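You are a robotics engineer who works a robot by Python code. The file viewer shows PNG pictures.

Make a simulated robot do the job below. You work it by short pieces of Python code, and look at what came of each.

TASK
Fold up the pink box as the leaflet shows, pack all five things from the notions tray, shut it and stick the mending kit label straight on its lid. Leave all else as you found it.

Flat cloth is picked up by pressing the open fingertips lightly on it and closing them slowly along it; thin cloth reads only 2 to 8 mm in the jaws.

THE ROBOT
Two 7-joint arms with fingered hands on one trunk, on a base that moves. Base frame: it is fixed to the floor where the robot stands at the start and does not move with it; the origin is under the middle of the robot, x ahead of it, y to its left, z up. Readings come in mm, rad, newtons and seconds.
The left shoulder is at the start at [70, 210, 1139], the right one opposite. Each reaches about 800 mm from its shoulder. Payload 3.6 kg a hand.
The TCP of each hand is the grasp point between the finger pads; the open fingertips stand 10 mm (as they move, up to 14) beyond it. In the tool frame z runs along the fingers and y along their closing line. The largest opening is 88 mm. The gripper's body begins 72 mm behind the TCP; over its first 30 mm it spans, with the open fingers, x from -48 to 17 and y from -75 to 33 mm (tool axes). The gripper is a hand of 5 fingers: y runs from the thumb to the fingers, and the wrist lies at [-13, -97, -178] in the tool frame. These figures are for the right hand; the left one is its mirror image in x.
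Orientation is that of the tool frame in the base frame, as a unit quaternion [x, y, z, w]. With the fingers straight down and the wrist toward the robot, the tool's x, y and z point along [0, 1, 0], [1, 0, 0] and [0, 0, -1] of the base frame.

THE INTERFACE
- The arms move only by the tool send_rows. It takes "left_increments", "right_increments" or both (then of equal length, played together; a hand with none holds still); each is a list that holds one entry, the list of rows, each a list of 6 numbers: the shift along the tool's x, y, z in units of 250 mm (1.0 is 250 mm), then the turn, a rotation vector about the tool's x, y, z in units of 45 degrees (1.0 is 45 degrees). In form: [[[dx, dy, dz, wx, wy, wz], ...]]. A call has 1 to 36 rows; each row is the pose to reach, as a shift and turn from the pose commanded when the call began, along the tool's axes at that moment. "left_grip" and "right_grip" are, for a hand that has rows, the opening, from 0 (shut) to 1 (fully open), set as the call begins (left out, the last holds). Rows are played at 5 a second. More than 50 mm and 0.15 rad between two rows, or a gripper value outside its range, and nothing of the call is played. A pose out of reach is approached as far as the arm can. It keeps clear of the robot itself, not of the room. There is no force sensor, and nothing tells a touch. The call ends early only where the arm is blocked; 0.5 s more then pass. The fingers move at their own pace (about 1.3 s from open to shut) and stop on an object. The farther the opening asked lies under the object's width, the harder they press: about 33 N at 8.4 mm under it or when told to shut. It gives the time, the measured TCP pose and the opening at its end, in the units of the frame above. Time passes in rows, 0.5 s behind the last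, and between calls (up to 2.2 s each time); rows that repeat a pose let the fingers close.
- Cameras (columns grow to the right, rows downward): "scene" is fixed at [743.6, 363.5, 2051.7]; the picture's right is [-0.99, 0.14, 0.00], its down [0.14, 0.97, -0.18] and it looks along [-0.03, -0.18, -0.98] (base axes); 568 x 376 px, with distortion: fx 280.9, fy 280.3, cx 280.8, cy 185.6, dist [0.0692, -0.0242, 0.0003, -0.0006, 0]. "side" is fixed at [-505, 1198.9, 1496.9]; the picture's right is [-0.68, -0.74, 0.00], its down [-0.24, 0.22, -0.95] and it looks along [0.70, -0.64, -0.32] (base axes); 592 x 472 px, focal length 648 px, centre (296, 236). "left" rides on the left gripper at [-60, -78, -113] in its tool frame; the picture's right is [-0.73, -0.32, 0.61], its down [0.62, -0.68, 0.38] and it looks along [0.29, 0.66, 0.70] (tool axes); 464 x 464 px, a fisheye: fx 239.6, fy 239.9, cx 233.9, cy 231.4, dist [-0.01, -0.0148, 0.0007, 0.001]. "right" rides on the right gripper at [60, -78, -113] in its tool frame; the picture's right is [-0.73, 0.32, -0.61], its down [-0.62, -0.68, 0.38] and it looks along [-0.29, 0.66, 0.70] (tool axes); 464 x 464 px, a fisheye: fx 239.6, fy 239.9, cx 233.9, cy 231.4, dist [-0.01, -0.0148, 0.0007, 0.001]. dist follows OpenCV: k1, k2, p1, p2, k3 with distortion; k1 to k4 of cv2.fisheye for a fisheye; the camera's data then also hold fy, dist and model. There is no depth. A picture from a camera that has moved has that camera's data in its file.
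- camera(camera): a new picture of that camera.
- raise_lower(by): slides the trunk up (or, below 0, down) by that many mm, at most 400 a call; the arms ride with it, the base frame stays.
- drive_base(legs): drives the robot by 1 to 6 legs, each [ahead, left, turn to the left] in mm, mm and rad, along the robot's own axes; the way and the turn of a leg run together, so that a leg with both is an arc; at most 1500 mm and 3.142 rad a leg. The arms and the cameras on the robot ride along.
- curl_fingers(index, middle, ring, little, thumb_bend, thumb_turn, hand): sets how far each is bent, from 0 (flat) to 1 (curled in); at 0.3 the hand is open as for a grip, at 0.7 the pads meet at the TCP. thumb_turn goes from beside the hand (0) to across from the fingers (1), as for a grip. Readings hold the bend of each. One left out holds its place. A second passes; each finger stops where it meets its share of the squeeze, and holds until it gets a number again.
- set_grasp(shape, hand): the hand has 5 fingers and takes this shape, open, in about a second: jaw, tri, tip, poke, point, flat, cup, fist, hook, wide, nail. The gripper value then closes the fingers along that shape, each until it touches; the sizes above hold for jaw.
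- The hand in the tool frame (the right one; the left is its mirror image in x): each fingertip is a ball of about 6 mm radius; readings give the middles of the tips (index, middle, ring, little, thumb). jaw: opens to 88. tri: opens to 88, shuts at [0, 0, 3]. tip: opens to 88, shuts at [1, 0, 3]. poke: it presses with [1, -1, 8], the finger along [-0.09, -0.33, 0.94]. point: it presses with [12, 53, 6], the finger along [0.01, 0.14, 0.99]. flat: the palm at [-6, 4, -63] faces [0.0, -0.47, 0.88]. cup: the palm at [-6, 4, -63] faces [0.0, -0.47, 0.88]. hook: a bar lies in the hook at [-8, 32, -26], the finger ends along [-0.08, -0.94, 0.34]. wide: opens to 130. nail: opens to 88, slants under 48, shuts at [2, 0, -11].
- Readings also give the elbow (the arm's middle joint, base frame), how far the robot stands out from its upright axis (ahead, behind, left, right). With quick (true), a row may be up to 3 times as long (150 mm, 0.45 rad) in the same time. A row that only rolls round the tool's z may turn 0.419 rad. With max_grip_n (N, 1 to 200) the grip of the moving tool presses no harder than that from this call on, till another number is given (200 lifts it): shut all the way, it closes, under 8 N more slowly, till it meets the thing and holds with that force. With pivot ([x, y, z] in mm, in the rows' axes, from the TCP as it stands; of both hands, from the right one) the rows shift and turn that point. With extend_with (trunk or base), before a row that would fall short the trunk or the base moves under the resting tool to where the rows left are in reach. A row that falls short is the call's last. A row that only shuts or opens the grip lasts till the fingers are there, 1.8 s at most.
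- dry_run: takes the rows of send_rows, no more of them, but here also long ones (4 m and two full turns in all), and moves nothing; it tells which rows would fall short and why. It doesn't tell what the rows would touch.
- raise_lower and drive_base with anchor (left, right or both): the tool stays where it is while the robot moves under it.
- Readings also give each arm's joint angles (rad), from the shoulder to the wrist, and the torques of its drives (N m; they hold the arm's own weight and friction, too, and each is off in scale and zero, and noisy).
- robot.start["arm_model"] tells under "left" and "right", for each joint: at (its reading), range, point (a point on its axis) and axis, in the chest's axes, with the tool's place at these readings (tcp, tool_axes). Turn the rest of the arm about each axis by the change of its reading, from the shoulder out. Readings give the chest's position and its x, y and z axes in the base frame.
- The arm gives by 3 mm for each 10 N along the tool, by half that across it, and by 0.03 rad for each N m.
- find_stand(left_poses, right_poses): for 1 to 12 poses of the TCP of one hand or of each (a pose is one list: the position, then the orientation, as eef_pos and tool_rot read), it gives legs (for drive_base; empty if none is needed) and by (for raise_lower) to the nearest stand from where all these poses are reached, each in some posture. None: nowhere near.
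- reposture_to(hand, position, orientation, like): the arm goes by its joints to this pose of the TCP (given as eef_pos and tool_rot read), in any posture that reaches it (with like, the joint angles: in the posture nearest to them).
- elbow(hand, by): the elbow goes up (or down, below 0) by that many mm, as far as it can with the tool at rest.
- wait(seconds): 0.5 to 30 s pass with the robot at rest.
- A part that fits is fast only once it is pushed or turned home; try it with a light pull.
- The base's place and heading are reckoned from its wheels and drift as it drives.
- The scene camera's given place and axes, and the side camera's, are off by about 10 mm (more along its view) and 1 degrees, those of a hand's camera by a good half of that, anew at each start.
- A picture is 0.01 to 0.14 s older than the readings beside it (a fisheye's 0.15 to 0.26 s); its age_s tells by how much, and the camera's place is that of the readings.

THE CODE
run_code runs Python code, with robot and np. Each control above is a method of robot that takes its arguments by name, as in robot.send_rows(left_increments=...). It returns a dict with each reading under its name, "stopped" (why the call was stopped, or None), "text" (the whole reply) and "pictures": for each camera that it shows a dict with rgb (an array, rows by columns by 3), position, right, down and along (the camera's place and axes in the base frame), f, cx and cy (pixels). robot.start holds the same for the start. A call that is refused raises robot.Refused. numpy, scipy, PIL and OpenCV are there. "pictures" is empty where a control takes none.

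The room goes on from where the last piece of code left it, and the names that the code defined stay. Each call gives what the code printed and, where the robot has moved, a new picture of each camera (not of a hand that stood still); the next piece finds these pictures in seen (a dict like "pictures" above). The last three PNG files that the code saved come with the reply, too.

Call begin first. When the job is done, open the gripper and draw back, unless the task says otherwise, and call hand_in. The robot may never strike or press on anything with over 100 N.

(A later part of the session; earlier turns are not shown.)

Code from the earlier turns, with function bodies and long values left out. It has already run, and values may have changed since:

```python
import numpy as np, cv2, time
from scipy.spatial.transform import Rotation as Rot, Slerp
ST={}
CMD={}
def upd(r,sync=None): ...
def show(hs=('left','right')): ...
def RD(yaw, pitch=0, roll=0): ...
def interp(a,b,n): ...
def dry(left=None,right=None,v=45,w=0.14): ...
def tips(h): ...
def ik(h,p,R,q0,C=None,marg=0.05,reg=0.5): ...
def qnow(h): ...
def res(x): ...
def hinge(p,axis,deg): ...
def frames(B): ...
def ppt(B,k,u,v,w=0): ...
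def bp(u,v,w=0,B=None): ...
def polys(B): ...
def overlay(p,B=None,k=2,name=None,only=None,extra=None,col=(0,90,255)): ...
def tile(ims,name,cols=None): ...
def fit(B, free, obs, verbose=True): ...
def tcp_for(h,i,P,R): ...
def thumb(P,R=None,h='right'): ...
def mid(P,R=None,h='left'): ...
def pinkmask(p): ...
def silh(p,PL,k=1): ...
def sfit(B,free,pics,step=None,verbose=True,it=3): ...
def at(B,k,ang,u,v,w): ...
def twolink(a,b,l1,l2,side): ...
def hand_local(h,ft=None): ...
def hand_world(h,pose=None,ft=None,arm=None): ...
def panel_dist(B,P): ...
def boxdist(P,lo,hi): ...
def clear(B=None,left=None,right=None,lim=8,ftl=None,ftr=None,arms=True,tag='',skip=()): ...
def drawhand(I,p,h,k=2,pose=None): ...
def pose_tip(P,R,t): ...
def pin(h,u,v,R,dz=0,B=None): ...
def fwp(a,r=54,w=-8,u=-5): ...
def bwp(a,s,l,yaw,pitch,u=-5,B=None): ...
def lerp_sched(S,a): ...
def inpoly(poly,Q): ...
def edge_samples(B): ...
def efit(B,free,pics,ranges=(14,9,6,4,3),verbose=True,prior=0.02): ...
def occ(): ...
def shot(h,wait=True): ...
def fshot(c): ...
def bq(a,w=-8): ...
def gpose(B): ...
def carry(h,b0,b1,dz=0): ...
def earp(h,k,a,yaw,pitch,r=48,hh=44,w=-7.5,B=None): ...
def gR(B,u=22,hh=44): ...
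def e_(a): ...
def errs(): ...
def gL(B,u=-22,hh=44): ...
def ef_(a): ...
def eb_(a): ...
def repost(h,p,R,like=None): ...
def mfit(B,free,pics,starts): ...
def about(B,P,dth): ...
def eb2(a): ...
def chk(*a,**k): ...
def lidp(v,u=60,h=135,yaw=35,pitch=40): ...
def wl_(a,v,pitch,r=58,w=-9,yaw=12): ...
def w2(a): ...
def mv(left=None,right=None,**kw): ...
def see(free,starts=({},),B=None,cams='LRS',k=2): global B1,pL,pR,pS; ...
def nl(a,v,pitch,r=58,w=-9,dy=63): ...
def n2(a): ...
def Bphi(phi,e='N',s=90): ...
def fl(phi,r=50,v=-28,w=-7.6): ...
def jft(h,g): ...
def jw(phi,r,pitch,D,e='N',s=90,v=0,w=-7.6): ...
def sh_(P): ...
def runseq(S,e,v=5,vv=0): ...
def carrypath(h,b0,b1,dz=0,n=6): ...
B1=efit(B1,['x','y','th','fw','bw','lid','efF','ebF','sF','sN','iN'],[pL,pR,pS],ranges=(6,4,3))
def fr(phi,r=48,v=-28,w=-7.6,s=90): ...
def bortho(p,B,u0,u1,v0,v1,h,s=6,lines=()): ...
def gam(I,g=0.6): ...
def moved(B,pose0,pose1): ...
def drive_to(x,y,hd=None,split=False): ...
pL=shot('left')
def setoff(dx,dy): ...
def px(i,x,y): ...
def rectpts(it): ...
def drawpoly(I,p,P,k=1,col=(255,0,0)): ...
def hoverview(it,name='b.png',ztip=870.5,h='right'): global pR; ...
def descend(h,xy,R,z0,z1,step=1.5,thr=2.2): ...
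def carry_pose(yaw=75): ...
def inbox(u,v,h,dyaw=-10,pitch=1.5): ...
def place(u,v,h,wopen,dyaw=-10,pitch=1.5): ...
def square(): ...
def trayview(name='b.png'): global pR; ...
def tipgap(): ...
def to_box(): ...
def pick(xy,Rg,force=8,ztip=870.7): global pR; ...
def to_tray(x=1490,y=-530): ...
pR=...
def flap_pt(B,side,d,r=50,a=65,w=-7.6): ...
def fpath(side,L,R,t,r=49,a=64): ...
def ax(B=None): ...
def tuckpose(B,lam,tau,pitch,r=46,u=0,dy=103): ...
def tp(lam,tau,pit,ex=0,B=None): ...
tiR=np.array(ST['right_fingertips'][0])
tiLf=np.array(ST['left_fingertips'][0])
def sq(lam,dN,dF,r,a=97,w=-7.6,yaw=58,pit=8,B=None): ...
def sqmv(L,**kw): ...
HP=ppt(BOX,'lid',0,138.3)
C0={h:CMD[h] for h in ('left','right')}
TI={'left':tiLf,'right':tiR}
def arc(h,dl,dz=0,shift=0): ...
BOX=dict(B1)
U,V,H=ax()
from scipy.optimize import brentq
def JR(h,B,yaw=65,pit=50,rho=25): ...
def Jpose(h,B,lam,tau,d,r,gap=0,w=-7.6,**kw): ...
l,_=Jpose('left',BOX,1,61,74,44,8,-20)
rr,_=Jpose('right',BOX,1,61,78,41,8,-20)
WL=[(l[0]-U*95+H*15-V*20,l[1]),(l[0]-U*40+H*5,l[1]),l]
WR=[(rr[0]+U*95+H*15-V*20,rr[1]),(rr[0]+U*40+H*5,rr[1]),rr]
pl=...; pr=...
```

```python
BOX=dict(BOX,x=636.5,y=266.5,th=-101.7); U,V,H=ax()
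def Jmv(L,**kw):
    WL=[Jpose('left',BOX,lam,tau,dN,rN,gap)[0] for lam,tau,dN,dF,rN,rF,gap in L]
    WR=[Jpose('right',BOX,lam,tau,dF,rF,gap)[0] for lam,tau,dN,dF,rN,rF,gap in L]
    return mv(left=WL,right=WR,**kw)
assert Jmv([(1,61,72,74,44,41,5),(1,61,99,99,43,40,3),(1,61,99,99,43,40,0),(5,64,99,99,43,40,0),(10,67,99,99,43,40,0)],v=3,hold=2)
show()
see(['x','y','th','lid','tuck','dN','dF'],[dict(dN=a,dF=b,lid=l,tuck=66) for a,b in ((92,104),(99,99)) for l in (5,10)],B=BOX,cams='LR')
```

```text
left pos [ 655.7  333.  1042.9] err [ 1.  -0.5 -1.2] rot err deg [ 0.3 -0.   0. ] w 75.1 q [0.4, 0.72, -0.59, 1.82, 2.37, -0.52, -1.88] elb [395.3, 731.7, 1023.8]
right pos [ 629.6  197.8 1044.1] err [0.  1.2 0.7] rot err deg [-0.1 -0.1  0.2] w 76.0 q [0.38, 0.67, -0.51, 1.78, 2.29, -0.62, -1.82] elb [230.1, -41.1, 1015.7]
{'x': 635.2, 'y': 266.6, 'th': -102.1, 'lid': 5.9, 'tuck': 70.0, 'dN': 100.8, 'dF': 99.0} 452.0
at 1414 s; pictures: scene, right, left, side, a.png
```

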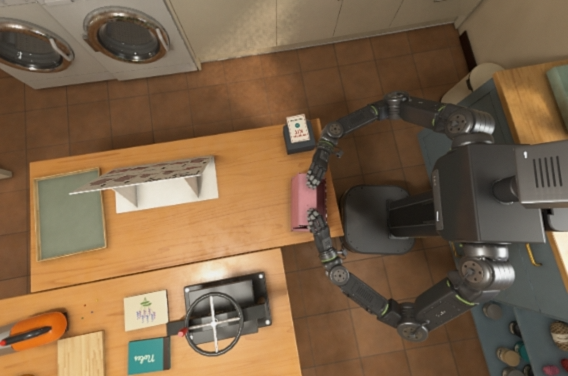

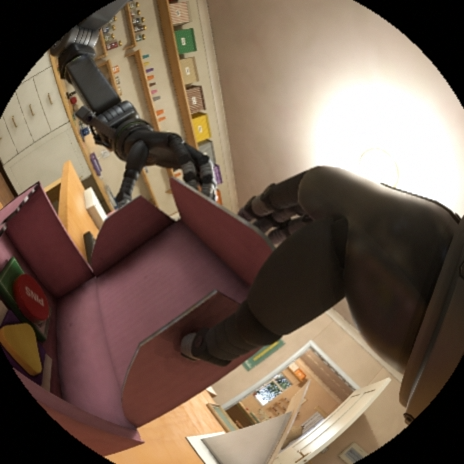

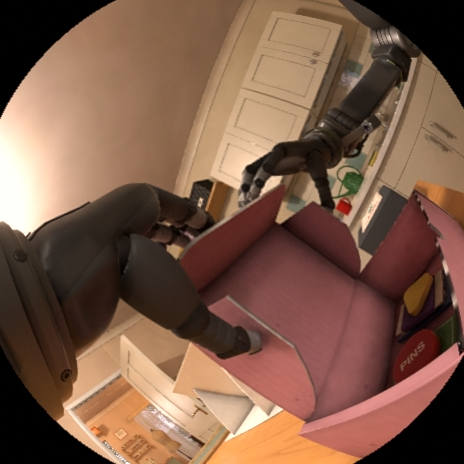

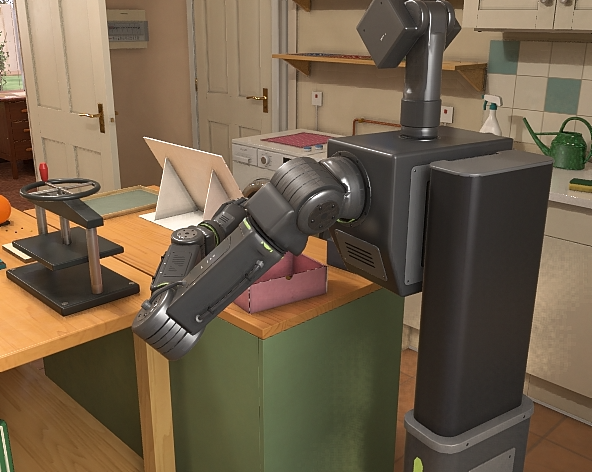

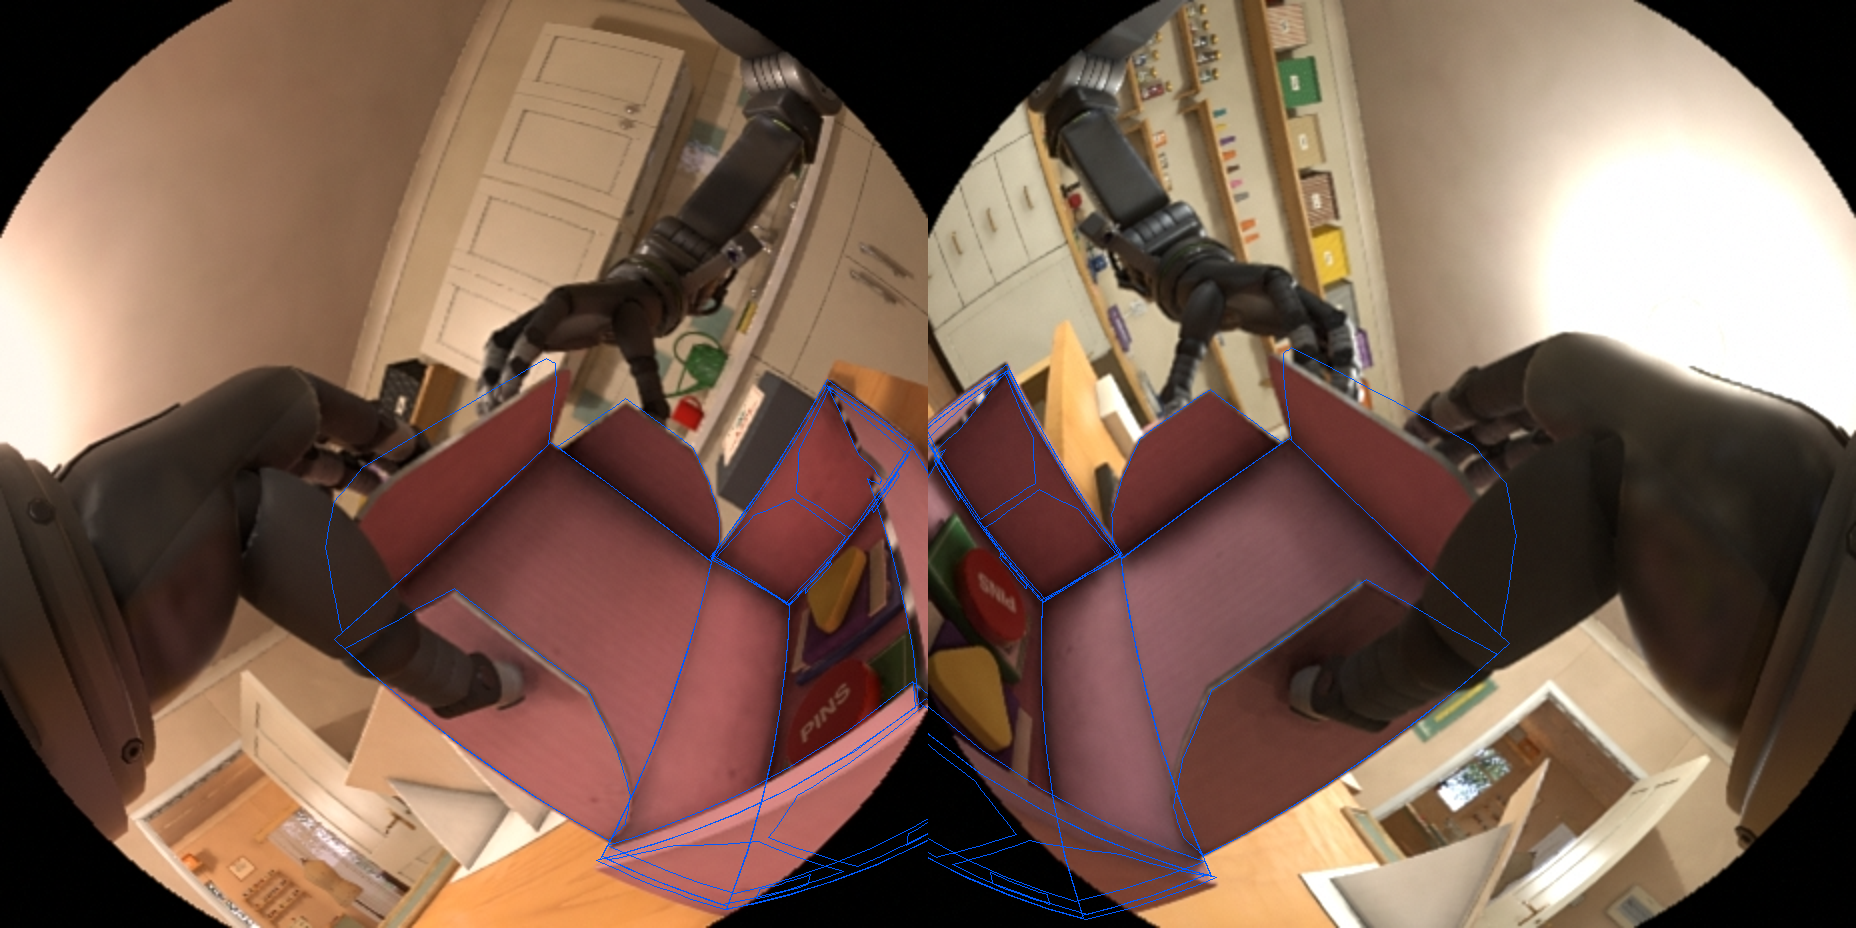

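```python
def where(B):
    F=frames(B)
    for h,side in (('left','dN'),('right','dF')):
        T=np.c_[tips(h),np.ones(5)]
        q=(T@np.linalg.inv(F[side]).T)[4,:3]; t=(T@np.linalg.inv(F['tuck']).T)[:3,:3]-[0,271.3,0]
        print(h,'thumb r,a,w',np.round([abs(q[0])-97,q[1]-138.3,q[2]],1),'fingers on tuck (u,r,w)',t.round(0).tolist())
B1=mfit(B1,['x','y','th','lid','tuck','dN','dF'],[pL,pR],[dict(tuck=t) for t in (76,80,84)])
where(B1); tile([overlay(pL,B1,2),overlay(pR,B1,2)],'a.png')
```

```text
{'x': 635.3, 'y': 266.6, 'th': -102.0, 'lid': 5.9, 'tuck': 80.1, 'dN': 100.7, 'dF': 99.2} 484.0
left thumb r,a,w [47.4 77.4 -7.8] fingers on tuck (u,r,w) [[-41.0, 50.0, -5.0], [-42.0, 41.0, -18.0], [-49.0, 31.0, -27.0]]
right thumb r,a,w [45.7 78.3 -4.8] fingers on tuck (u,r,w) [[37.0, 50.0, -12.0], [41.0, 38.0, -19.0], [48.0, 30.0, -27.0]]
at 1414 s; pictures: a.png
```

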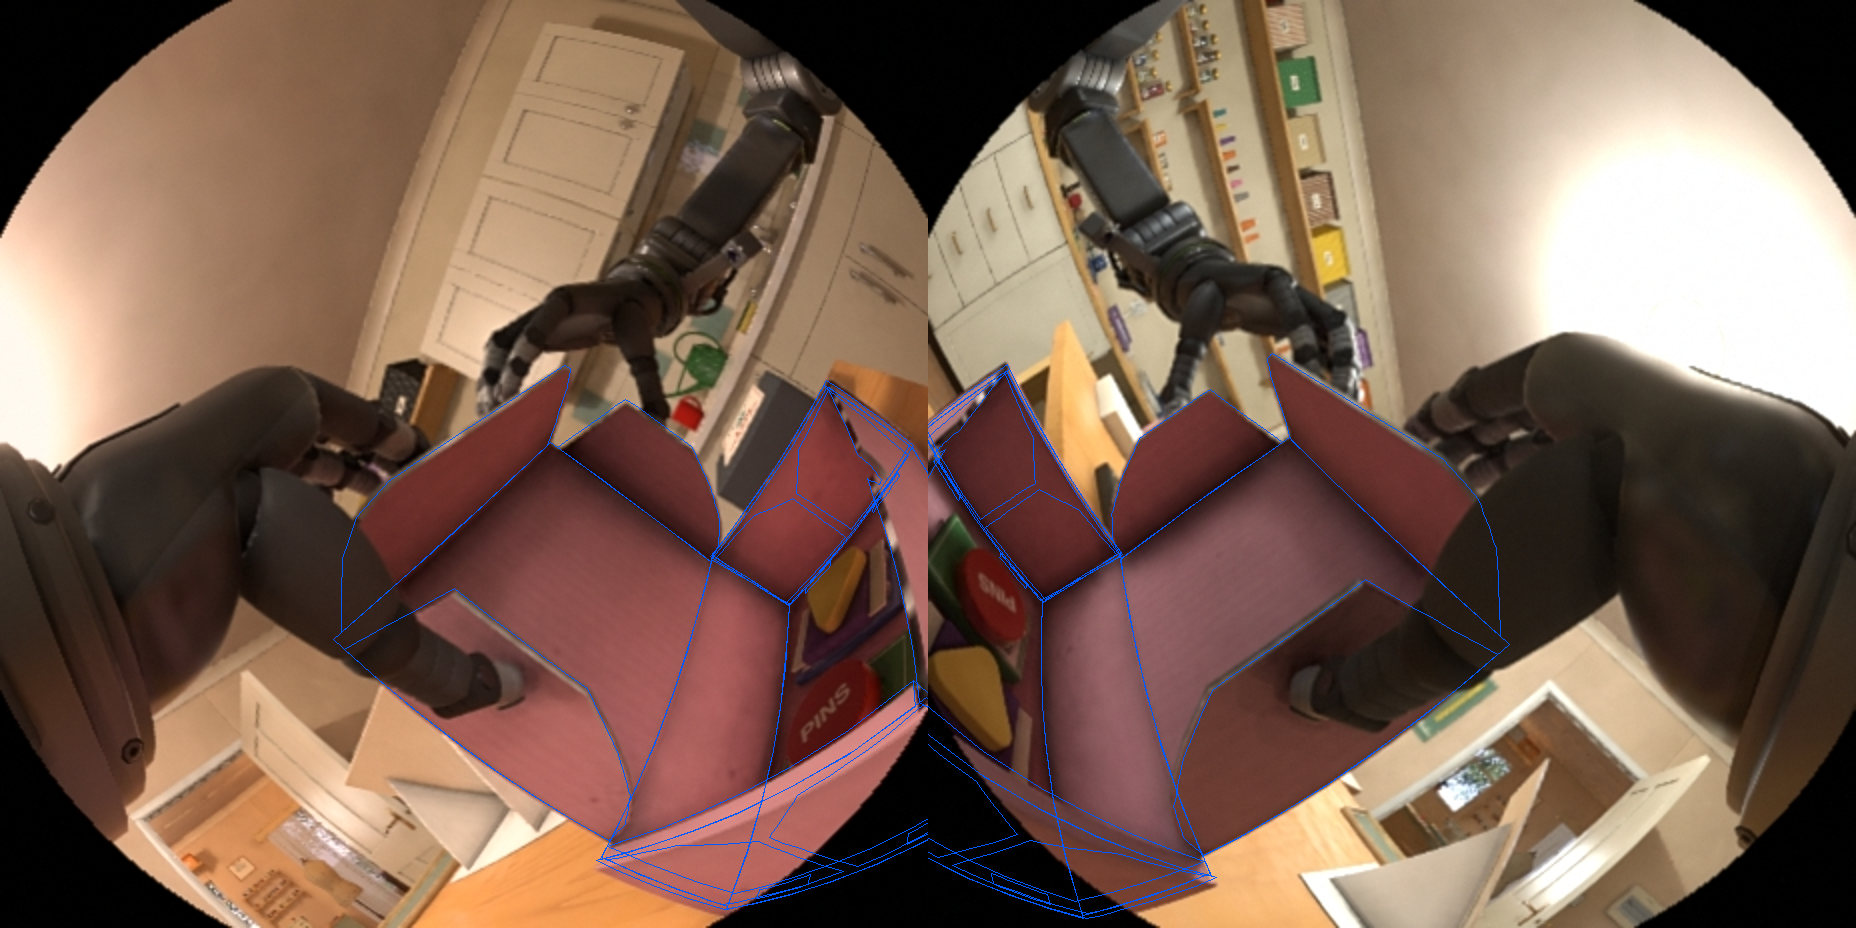

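```python
BOX=dict(B1); U,V,H=ax()
HP=ppt(BOX,'lid',0,138.3); lam0=BOX['lid']; C0={h:CMD[h] for h in ('left','right')}
def rig(h,dl,sh=0):
    p,R=C0[h]; dR=Rot.from_rotvec(U*np.radians(dl)); return (HP+dR.apply(p-HP)+sh,dR*R)
for dl in (0,10,20,28,35):
    clear(dict(BOX,lid=lam0+dl),left=rig('left',dl),right=rig('right',dl),lim=35,skip=('tuck','dN','dF','lid'),tag=str(dl))
dry(left=[rig('left',d) for d in (10,20,30)],right=[rig('right',d) for d in (10,20,30)]);
print(sh_(np.array([[555,33,940],[676,33,940],[555,-85,940]])))
```

```text
0 hands 67 (ixT/ixT) 
10 hands 67 (ixT/ixT) 
20 hands 67 (ixT/ixT) 
28 hands 67 (ixT/ixT) L-efN:th2=35 | L-sN:th2=29,thT=31,th1=33 | L-pN:th2=28,thT=29,th1=33 | L-iN:thT=30,th2=30 | R-sF:th2=29,thT=32,th1=34 | R-pF:th2=29,thT=30,th1=34 | R-iF:thT=30,th2=31
35 hands 67 (ixT/ixT) L-fw:th1=26,th2=32,th0=32 | L-efN:th2=22,th1=25,thT=27 | L-sN:th2=17,th1=20,thT=21 | L-pN:th2=16,thT=18,th1=20 | L-iN:th2=18,thT=19,th1=24 | R-fw:th1=28,th0=33 | R-efF:th2=23,th1=26,thT=28 | R-sF:th2=18,th1=21,thT=22 | R-pF:th2=17,thT=19,th1=21 | R-iF:th2=20,thT=20,th1=26 | R-table:cam=13
every row is in reach
left fingertips at the last pose, as now bent (base frame): [[584.0, 319.0, 1020.0], [587.0, 320.0, 1037.0], [593.0, 327.0, 1048.0], [594.0, 346.0, 1057.0], [636.0, 365.0, 965.0]]
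right fingertips at the last pose, as now bent (base frame): [[566.0, 243.0, 1029.0], [572.0, 237.0, 1040.0], [575.0, 229.0, 1051.0], [569.0, 211.0, 1062.0], [600.0, 177.0, 969.0]]
[[245.2 -30.   77. ]
 [220.   88.4  77. ]
 [360.6  -5.4  77. ]]
at 1416 s; pictures: scene, side
```

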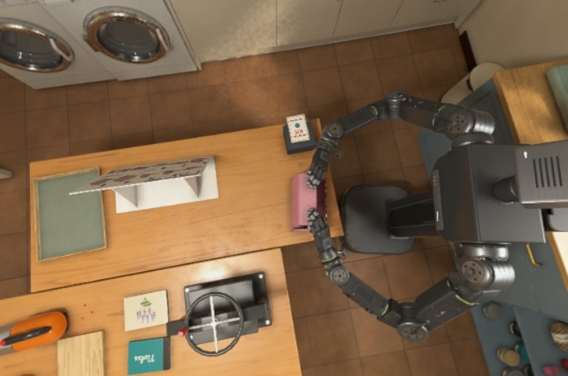

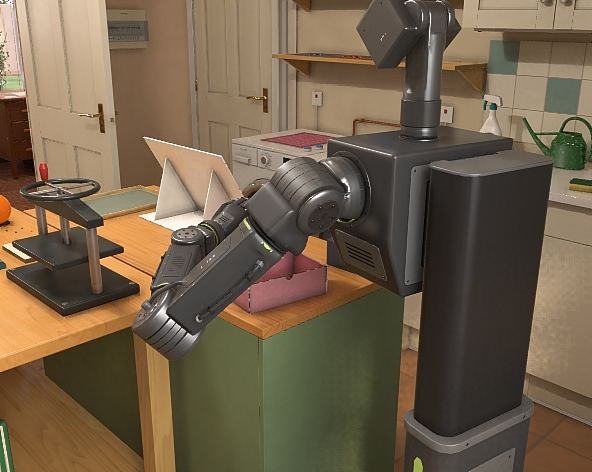

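```python
def rigmv(L,sh=0,**kw): return mv(left=[rig('left',d,sh) for d in L],right=[rig('right',d,sh) for d in L],**kw)
assert rigmv([2,5,8],sh=-H*1.5,v=3,hold=2)
show()
see(['x','y','th','lid','tuck','dN','dF'],[dict(lid=l,tuck=t) for l,t in ((14,82),(11,85),(8,90))],B=BOX,cams='LR'); where(B1)
```

```text
left pos [ 641.2  337.7 1032.5] err [ 1.   1.1 -0.4] rot err deg [0.2 0.1 0.1] w 76.4 q [0.28, 0.66, -0.5, 1.82, 2.4, -0.6, -2.09] elb [374.4, 725.7, 1003.3]
right pos [ 614.7  200.2 1033.6] err [-0.5  0.5  0.8] rot err deg [-0.2 -0.2 -0. ] w 75.4 q [0.26, 0.6, -0.41, 1.79, 2.3, -0.7, -2.03] elb [209.4, -19.5, 995.1]
{'x': 634.3, 'y': 268.1, 'th': -102.2, 'lid': 13.2, 'tuck': 83.8, 'dN': 101.4, 'dF': 97.5} 442.0
left thumb r,a,w [47.3 76.  -8.4] fingers on tuck (u,r,w) [[-40.0, 51.0, -7.0], [-42.0, 41.0, -19.0], [-49.0, 30.0, -27.0]]
right thumb r,a,w [45.4 75.9 -5.6] fingers on tuck (u,r,w) [[39.0, 50.0, -13.0], [43.0, 38.0, -20.0], [50.0, 29.0, -27.0]]
at 1421 s; pictures: scene, right, left, side, a.png
```

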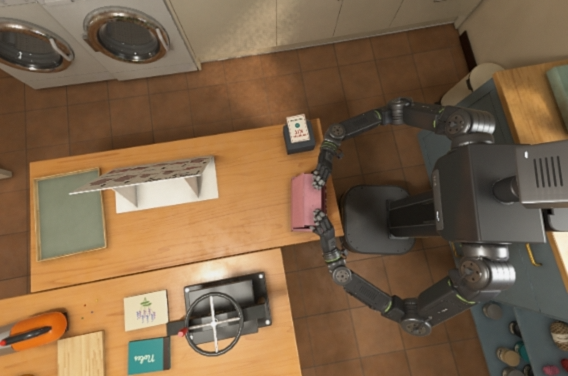

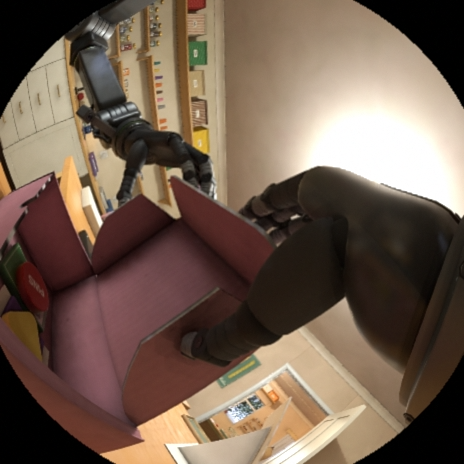

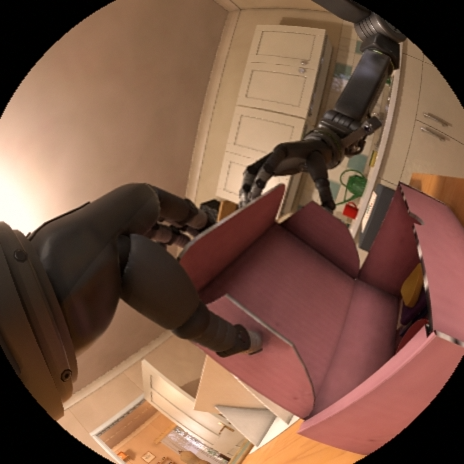

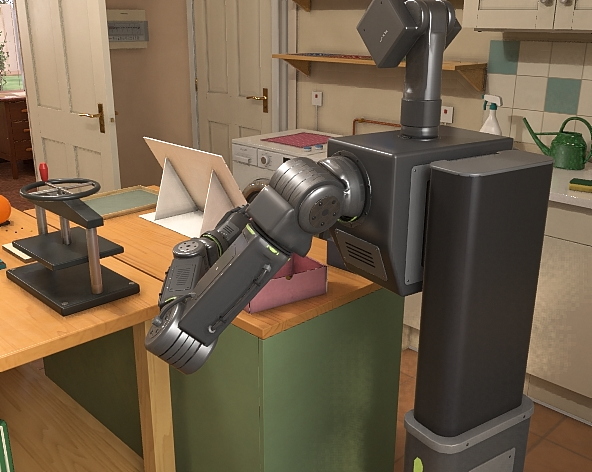

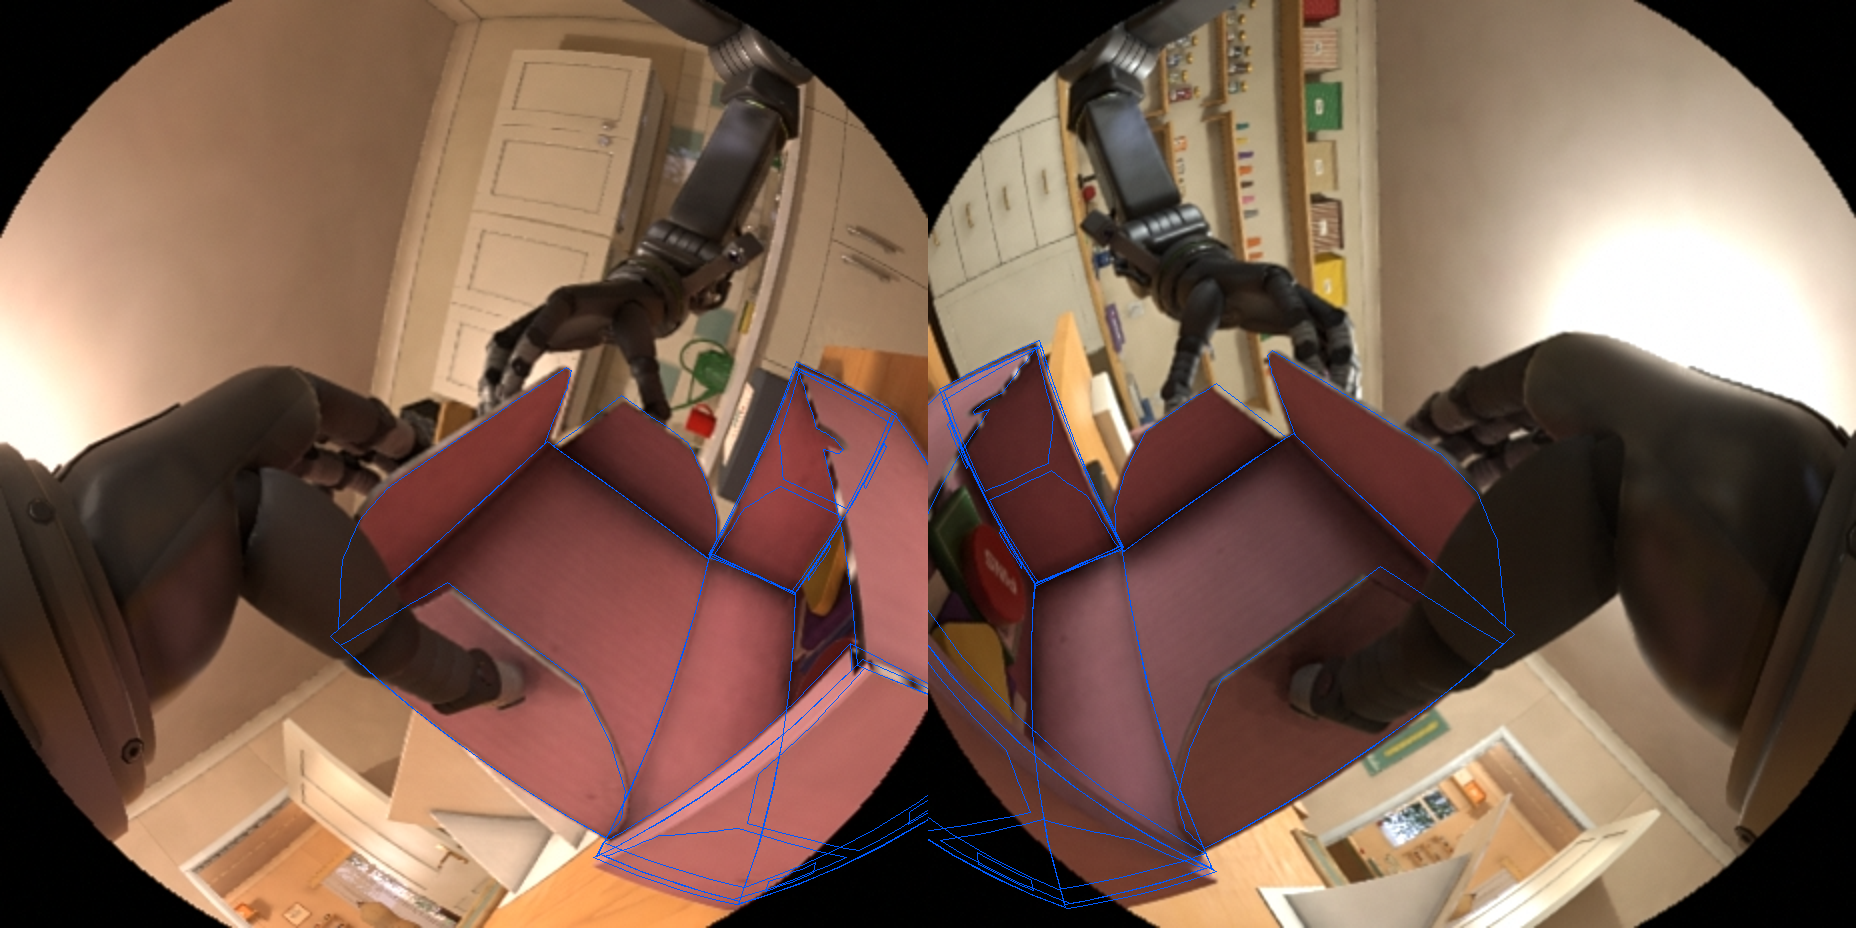

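```python
assert rigmv([11,15,18],sh=-H*1.5,v=3,hold=2)
show()
see(['x','y','th','lid','tuck','dN','dF'],[dict(lid=l,tuck=t) for l,t in ((23,84),(20,88),(16,92))],B=B1,cams='LR'); where(B1)
```

```text
left pos [ 624.5  340.3 1017.7] err [ 0.3  0.3 -0.4] rot err deg [ 0.3  0.1 -0. ] w 74.7 q [0.16, 0.57, -0.4, 1.81, 2.39, -0.72, -2.34] elb [346.7, 709.4, 982.0]
right pos [ 597.   203.5 1020.6] err [-2.1  0.4  1.9] rot err deg [-0.2 -0.2  0. ] w 75.4 q [0.17, 0.54, -0.34, 1.78, 2.33, -0.8, -2.28] elb [193.4, 0.9, 975.8]
{'x': 635.5, 'y': 268.0, 'th': -102.2, 'lid': 23.8, 'tuck': 83.1, 'dN': 101.3, 'dF': 97.2} 462.0
left thumb r,a,w [50.  76.6 -8.1] fingers on tuck (u,r,w) [[-39.0, 51.0, -7.0], [-41.0, 41.0, -19.0], [-48.0, 31.0, -27.0]]
right thumb r,a,w [46.7 78.5 -6.2] fingers on tuck (u,r,w) [[40.0, 51.0, -15.0], [44.0, 39.0, -21.0], [51.0, 30.0, -29.0]]
at 1427 s; pictures: scene, right, left, side, a.png
```

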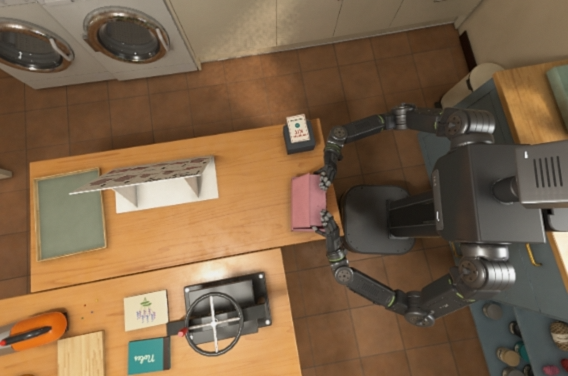

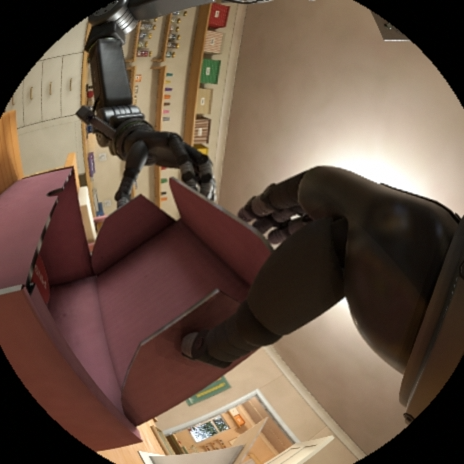

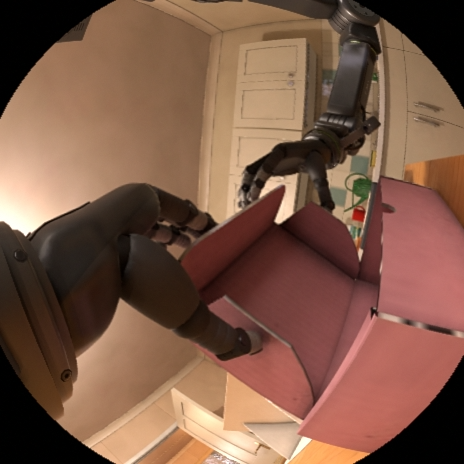

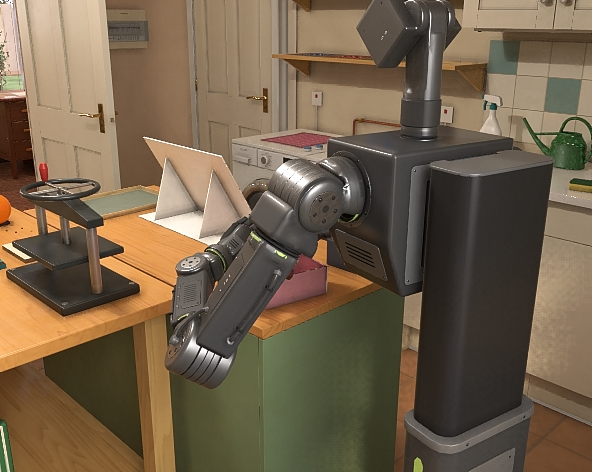

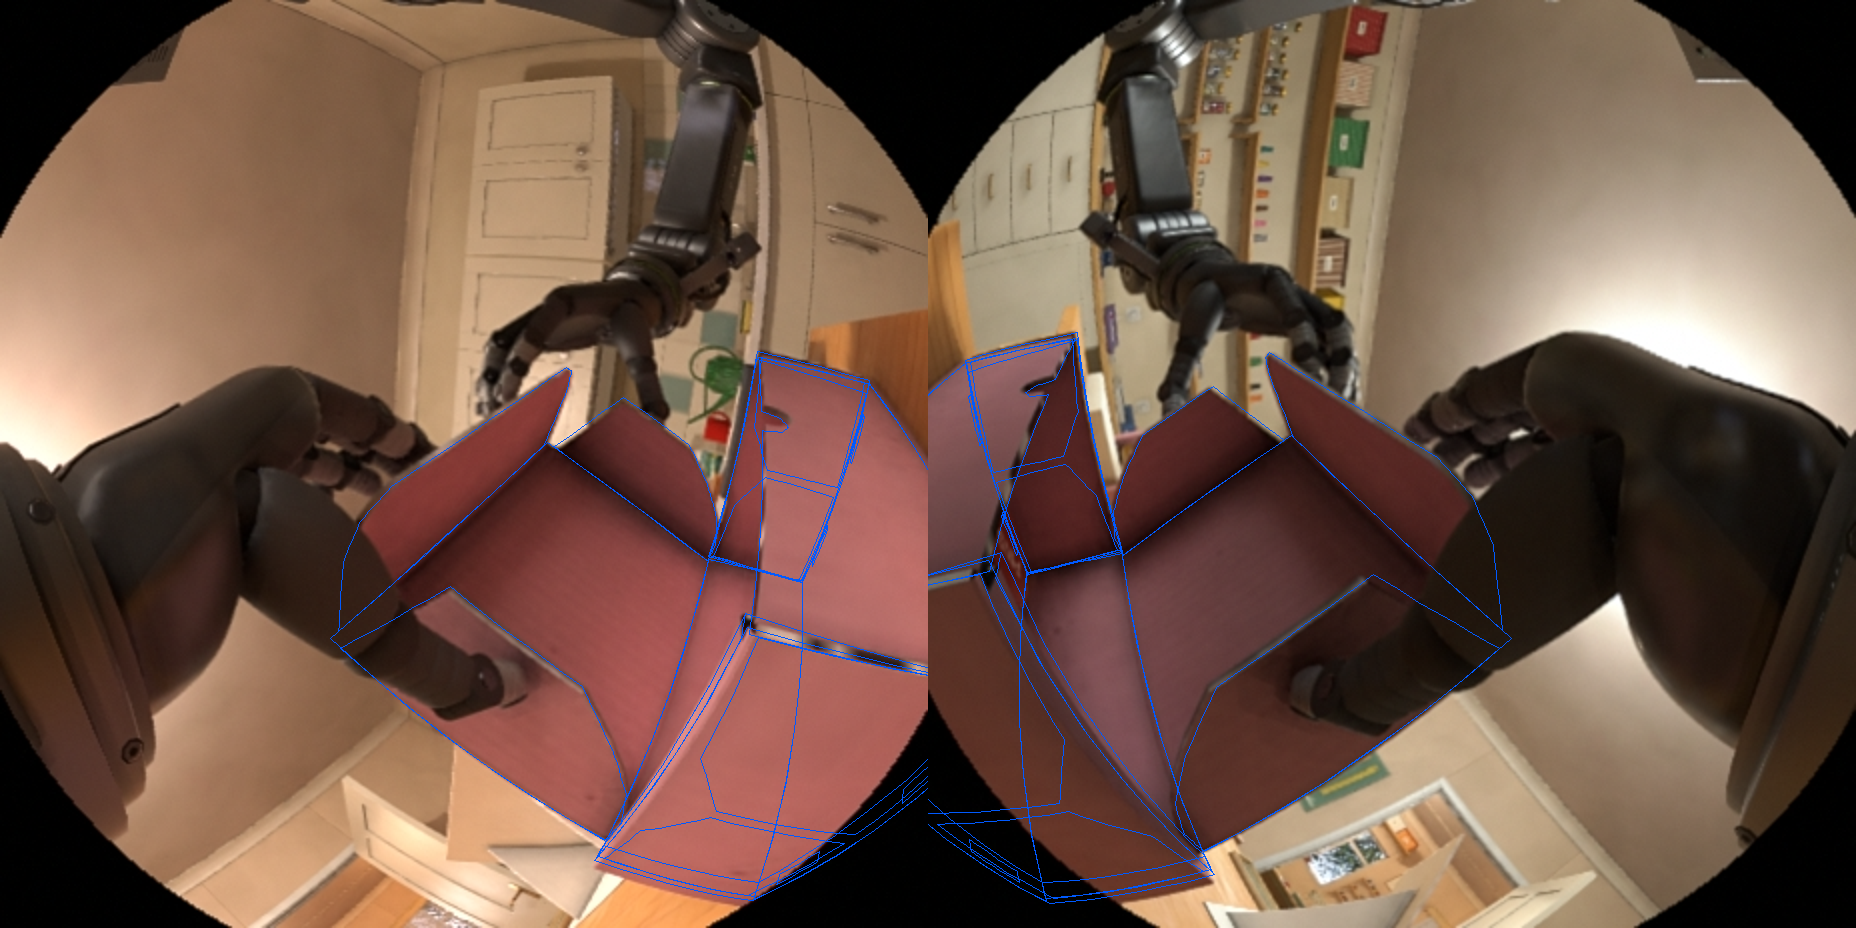

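```python
for dl in (29,31): clear(dict(BOX,lid=lam0+dl),left=rig('left',dl),right=rig('right',dl),lim=25,skip=('tuck','dN','dF','lid'),tag=str(dl))
assert rigmv([22,26,30],sh=-H*1.5,v=3,hold=2)
show()
see(['x','y','th','lid','tuck','dN','dF'],[dict(lid=l,tuck=t) for l,t in ((35,84),(31,88),(26,92))],B=B1,cams='LR'); where(B1)
```

```text
29 hands 67 (ixT/ixT) 
31 hands 67 (ixT/ixT) L-sN:th2=23 | L-pN:th2=22,thT=24 | L-iN:th2=24,thT=24 | R-sF:th2=24 | R-pF:th2=24
left pos [607.6 345.1 996.9] err [-1.   1.8 -0. ] rot err deg [0.3 0.1 0.1] w 74.8 q [0.07, 0.45, -0.3, 1.74, 2.36, -0.92, -2.6] elb [317.3, 686.2, 961.1]
right pos [ 583.7  206.  1000.5] err [ 0.4 -0.5  2.2] rot err deg [-0.2  0.1 -0.2] w 75.4 q [0.09, 0.44, -0.26, 1.72, 2.34, -0.97, -2.56] elb [177.2, 29.1, 961.4]
{'x': 634.8, 'y': 267.6, 'th': -101.8, 'lid': 34.9, 'tuck': 80.8, 'dN': 101.1, 'dF': 97.7} 323.0
left thumb r,a,w [51.4 76.9 -9.9] fingers on tuck (u,r,w) [[-41.0, 54.0, -5.0], [-43.0, 45.0, -17.0], [-50.0, 36.0, -26.0]]
right thumb r,a,w [45.7 76.9 -6.2] fingers on tuck (u,r,w) [[39.0, 51.0, -11.0], [44.0, 39.0, -18.0], [50.0, 30.0, -26.0]]
at 1432 s; pictures: scene, right, left, side, a.png
```

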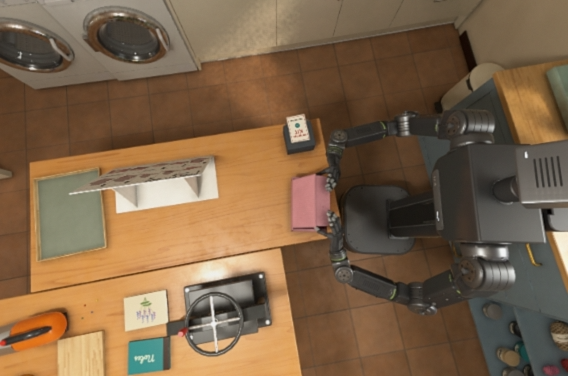

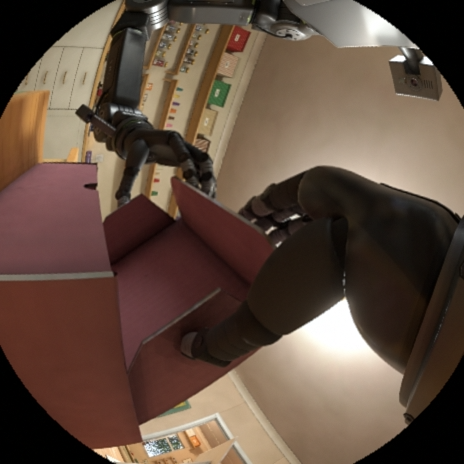

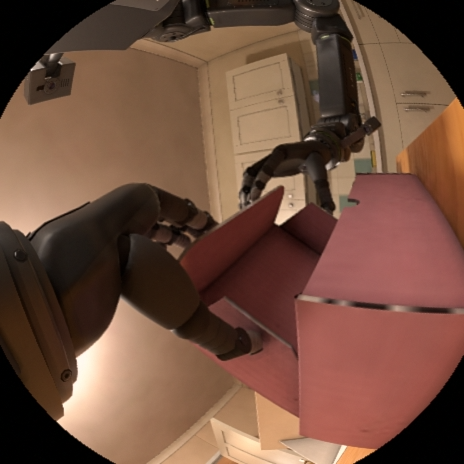

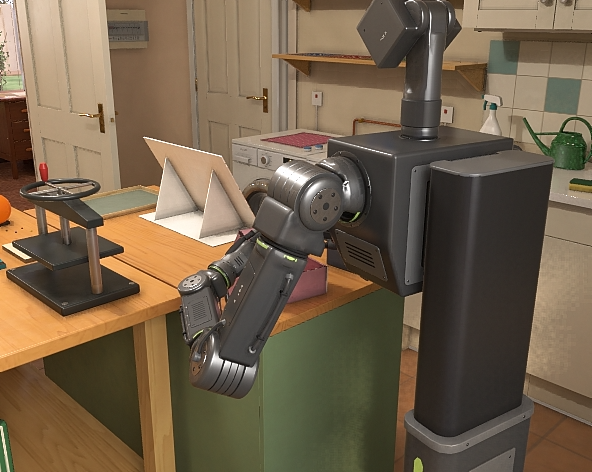

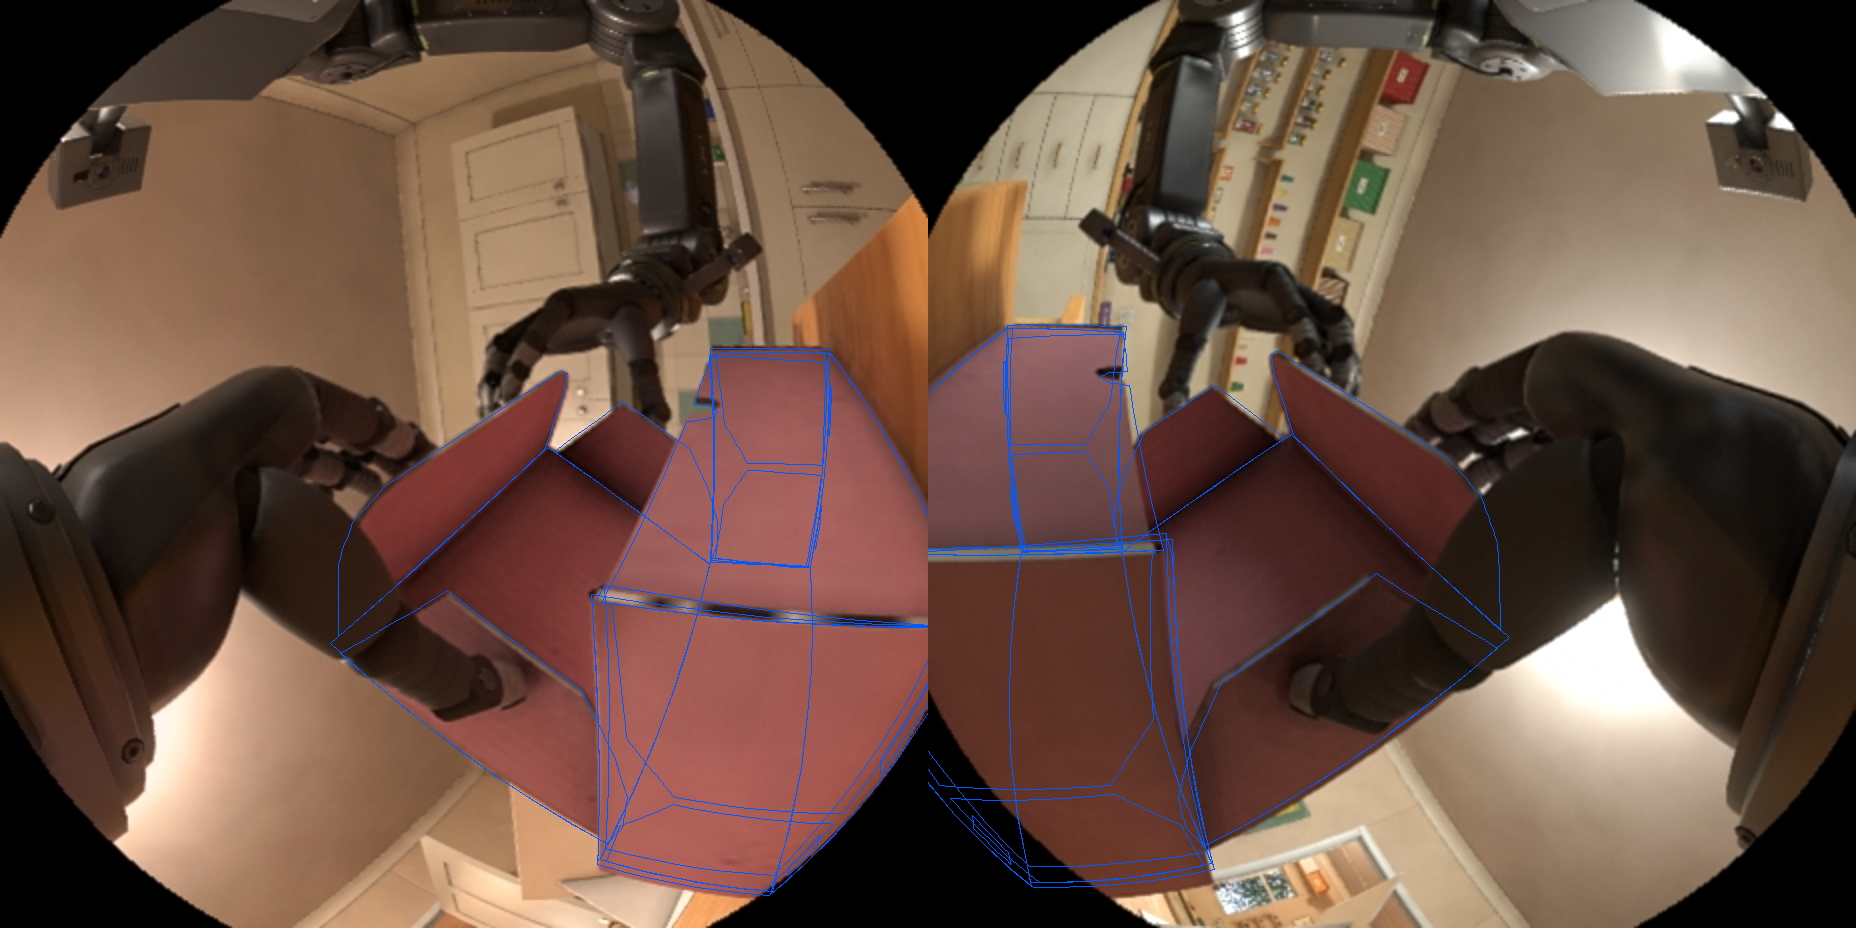

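```python
BOX=dict(B1,tuck=82); U,V,H=ax()
dl=frames(BOX)['lid'][:3,2]  # lid's inner normal
def swing(h,deg):
    p,R=CMD[h]; t=p+R.apply(jft(h,1)[0]); dR=Rot.from_rotvec(dl*np.radians(deg)); return (t+dR.apply(p-t),dR*R)
for h,dg in (('left',-11),('right',11)):
    p=swing(h,dg); print(h,sh_(CMD[h][0]+CMD[h][1].apply(jft(h,1)[4])).round(1),sh_(p[0]+p[1].apply(jft(h,1)[4])).round(1))
sl=[dg for dg in (-12,12) if sh_(swing('left',dg)[0]+swing('left',dg)[1].apply(jft('left',1)[4]))[0,0]<-103][0]
l,rr=swing('left',sl),swing('right',-sl)
clear(BOX,left=l,right=rr,lim=15)
assert mv(left=[l],right=[rr],v=3,w=0.03,hold=1)
Rf=RD(BOX['th']+90+12,14)
WR=[(rr[0]+U*25+H*15,rr[1]),(rr[0]+U*80+H*70,rr[1]),(bp(170,-130,270),RD(BOX['th']+125,25))]
pr=CMD['right']
for b in WR:
    for t in interp(pr,b,2): clear(BOX,right=t,lim=15,skip=('tuck',))
    pr=b
assert mv(right=WR,v=18,w=0.1)
upd(robot.set_grasp(shape='flat',hand='right'))
see(['x','y','th','lid','tuck'],B=dict(BOX,dN=90,dF=90),cams='LR'); where(B1); show()
```

```text
left [[-97.2 -16.8 100.7]] [[-111.   -24.4  111.2]]
right [[ 98.9 -13.6 102.2]] [[112.7 -21.2 112.7]]
 hands 68 (ixT/ixT) L-tuck:ixT=-2,ix3=5,mdT=11 | L-dN:thT=15 | R-tuck:ixT=3,ix3=9,mdT=11 | R-dF:thT=13
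 hands 80 (mdT/ixT) 
 hands 93 (mdT/ixT) 
 hands 124 (mdT/ixT) 
 hands 158 (mdT/ixT) 
 hands 179 (rgT/ixT) 
 hands 204 (rgT/ixT) right IK err 35 q [1.68, 1.54, -1.57, 2.46, 1.39, -0.63, 0.39]
NOT MOVED: right hand would fall short: row 10, 11, 12, 13 (row 10: joint 4 at its end (1 is at the shoulder); short by 11.0 mm and 0.14 rad; the last pose is in reach with the trunk moved by -150.0 mm; with extend_with the robot looks for a place from which the rows are in reach)
right fingertips at the last pose, as now bent (base frame): [[512.0, 151.0, 1153.0], [518.0, 138.0, 1152.0], [524.0, 125.0, 1155.0], [520.0, 109.0, 
Traceback (most recent call last):
  File "code207", line 17, in <module>
    assert mv(right=WR,v=18,w=0.1)
           ~~^^^^^^^^^^^^^^^^^^^^^
AssertionError
at 1438 s; pictures: scene, right, left, side
```

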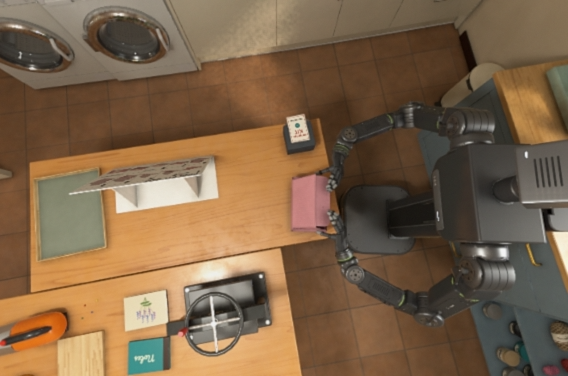

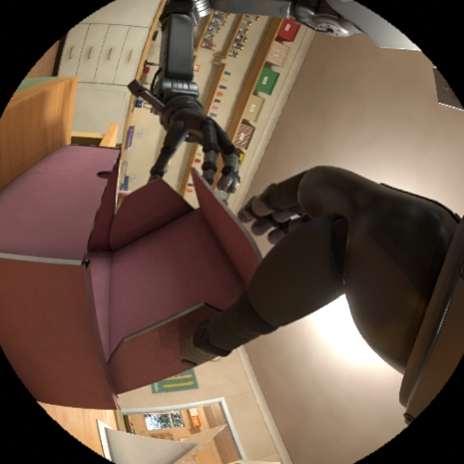

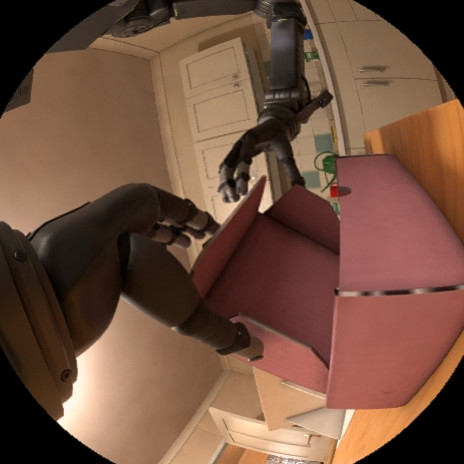

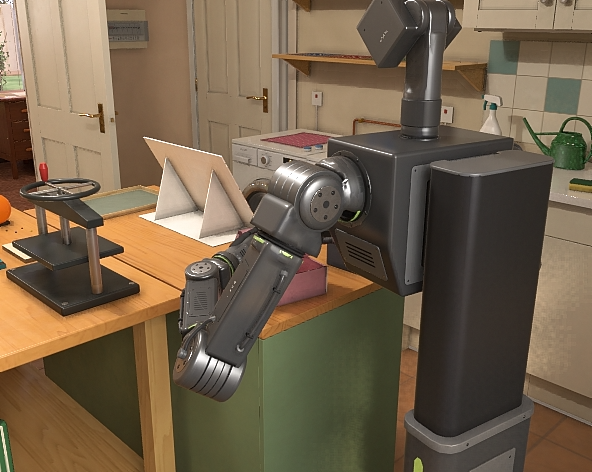

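```python
Rf=RD(BOX['th']+90+60,18)
rr=CMD['right']
WR=[(rr[0]+U*25+H*15,rr[1]),(rr[0]+U*80+H*60+V*20,rr[1]),(bp(200,-50,230),Rf)]
pr=CMD['right']
for b in WR:
    for t in interp(pr,b,2): clear(BOX,right=t,lim=15,skip=('tuck',))
    pr=b
assert mv(right=WR,v=18,w=0.1)
upd(robot.set_grasp(shape='flat',hand='right'))
see(['x','y','th','lid','tuck'],B=dict(BOX,dN=90,dF=90),cams='LR'); where(B1); show()
```

```text
hands 80 (mdT/ixT) 
 hands 93 (mdT/ixT) 
 hands 123 (mdT/ixT) 
 hands 156 (mdT/ixT) 
 hands 178 (mdT/ixT) 
 hands 199 (mdT/ixT) 
{'x': 634.4, 'y': 266.6, 'th': -102.6, 'lid': 34.6, 'tuck': 79.6} 507.0
left thumb r,a,w [ 51.6  87.2 -16.6] fingers on tuck (u,r,w) [[-42.0, 56.0, -2.0], [-41.0, 46.0, -16.0], [-47.0, 37.0, -26.0]]
right thumb r,a,w [-21.7 248.4 -57. ] fingers on tuck (u,r,w) [[133.0, -31.0, -94.0], [135.0, -50.0, -83.0], [150.0, -62.0, -79.0]]
left pos [ 605.8  351.9 1002.1] err [ 0.   0.7 -0.9] rot err deg [ 0.   0.2 -0.3] w 80.4 q [0.02, 0.57, -0.33, 1.93, 2.2, -0.68, -2.49] elb [308.2, 721.6, 980.1]
right pos [ 544.9   82.  1094.7] err [-0.1 -0.1  1.7] rot err deg [-0.1 -0.2  0.1] w 80.9 q [0.8, 1.26, -0.7, 2.06, 1.82, -0.89, -0.48] elb [188.0, -139.3, 1175.6]
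at 1447 s; pictures: scene, right, side, a.png
```

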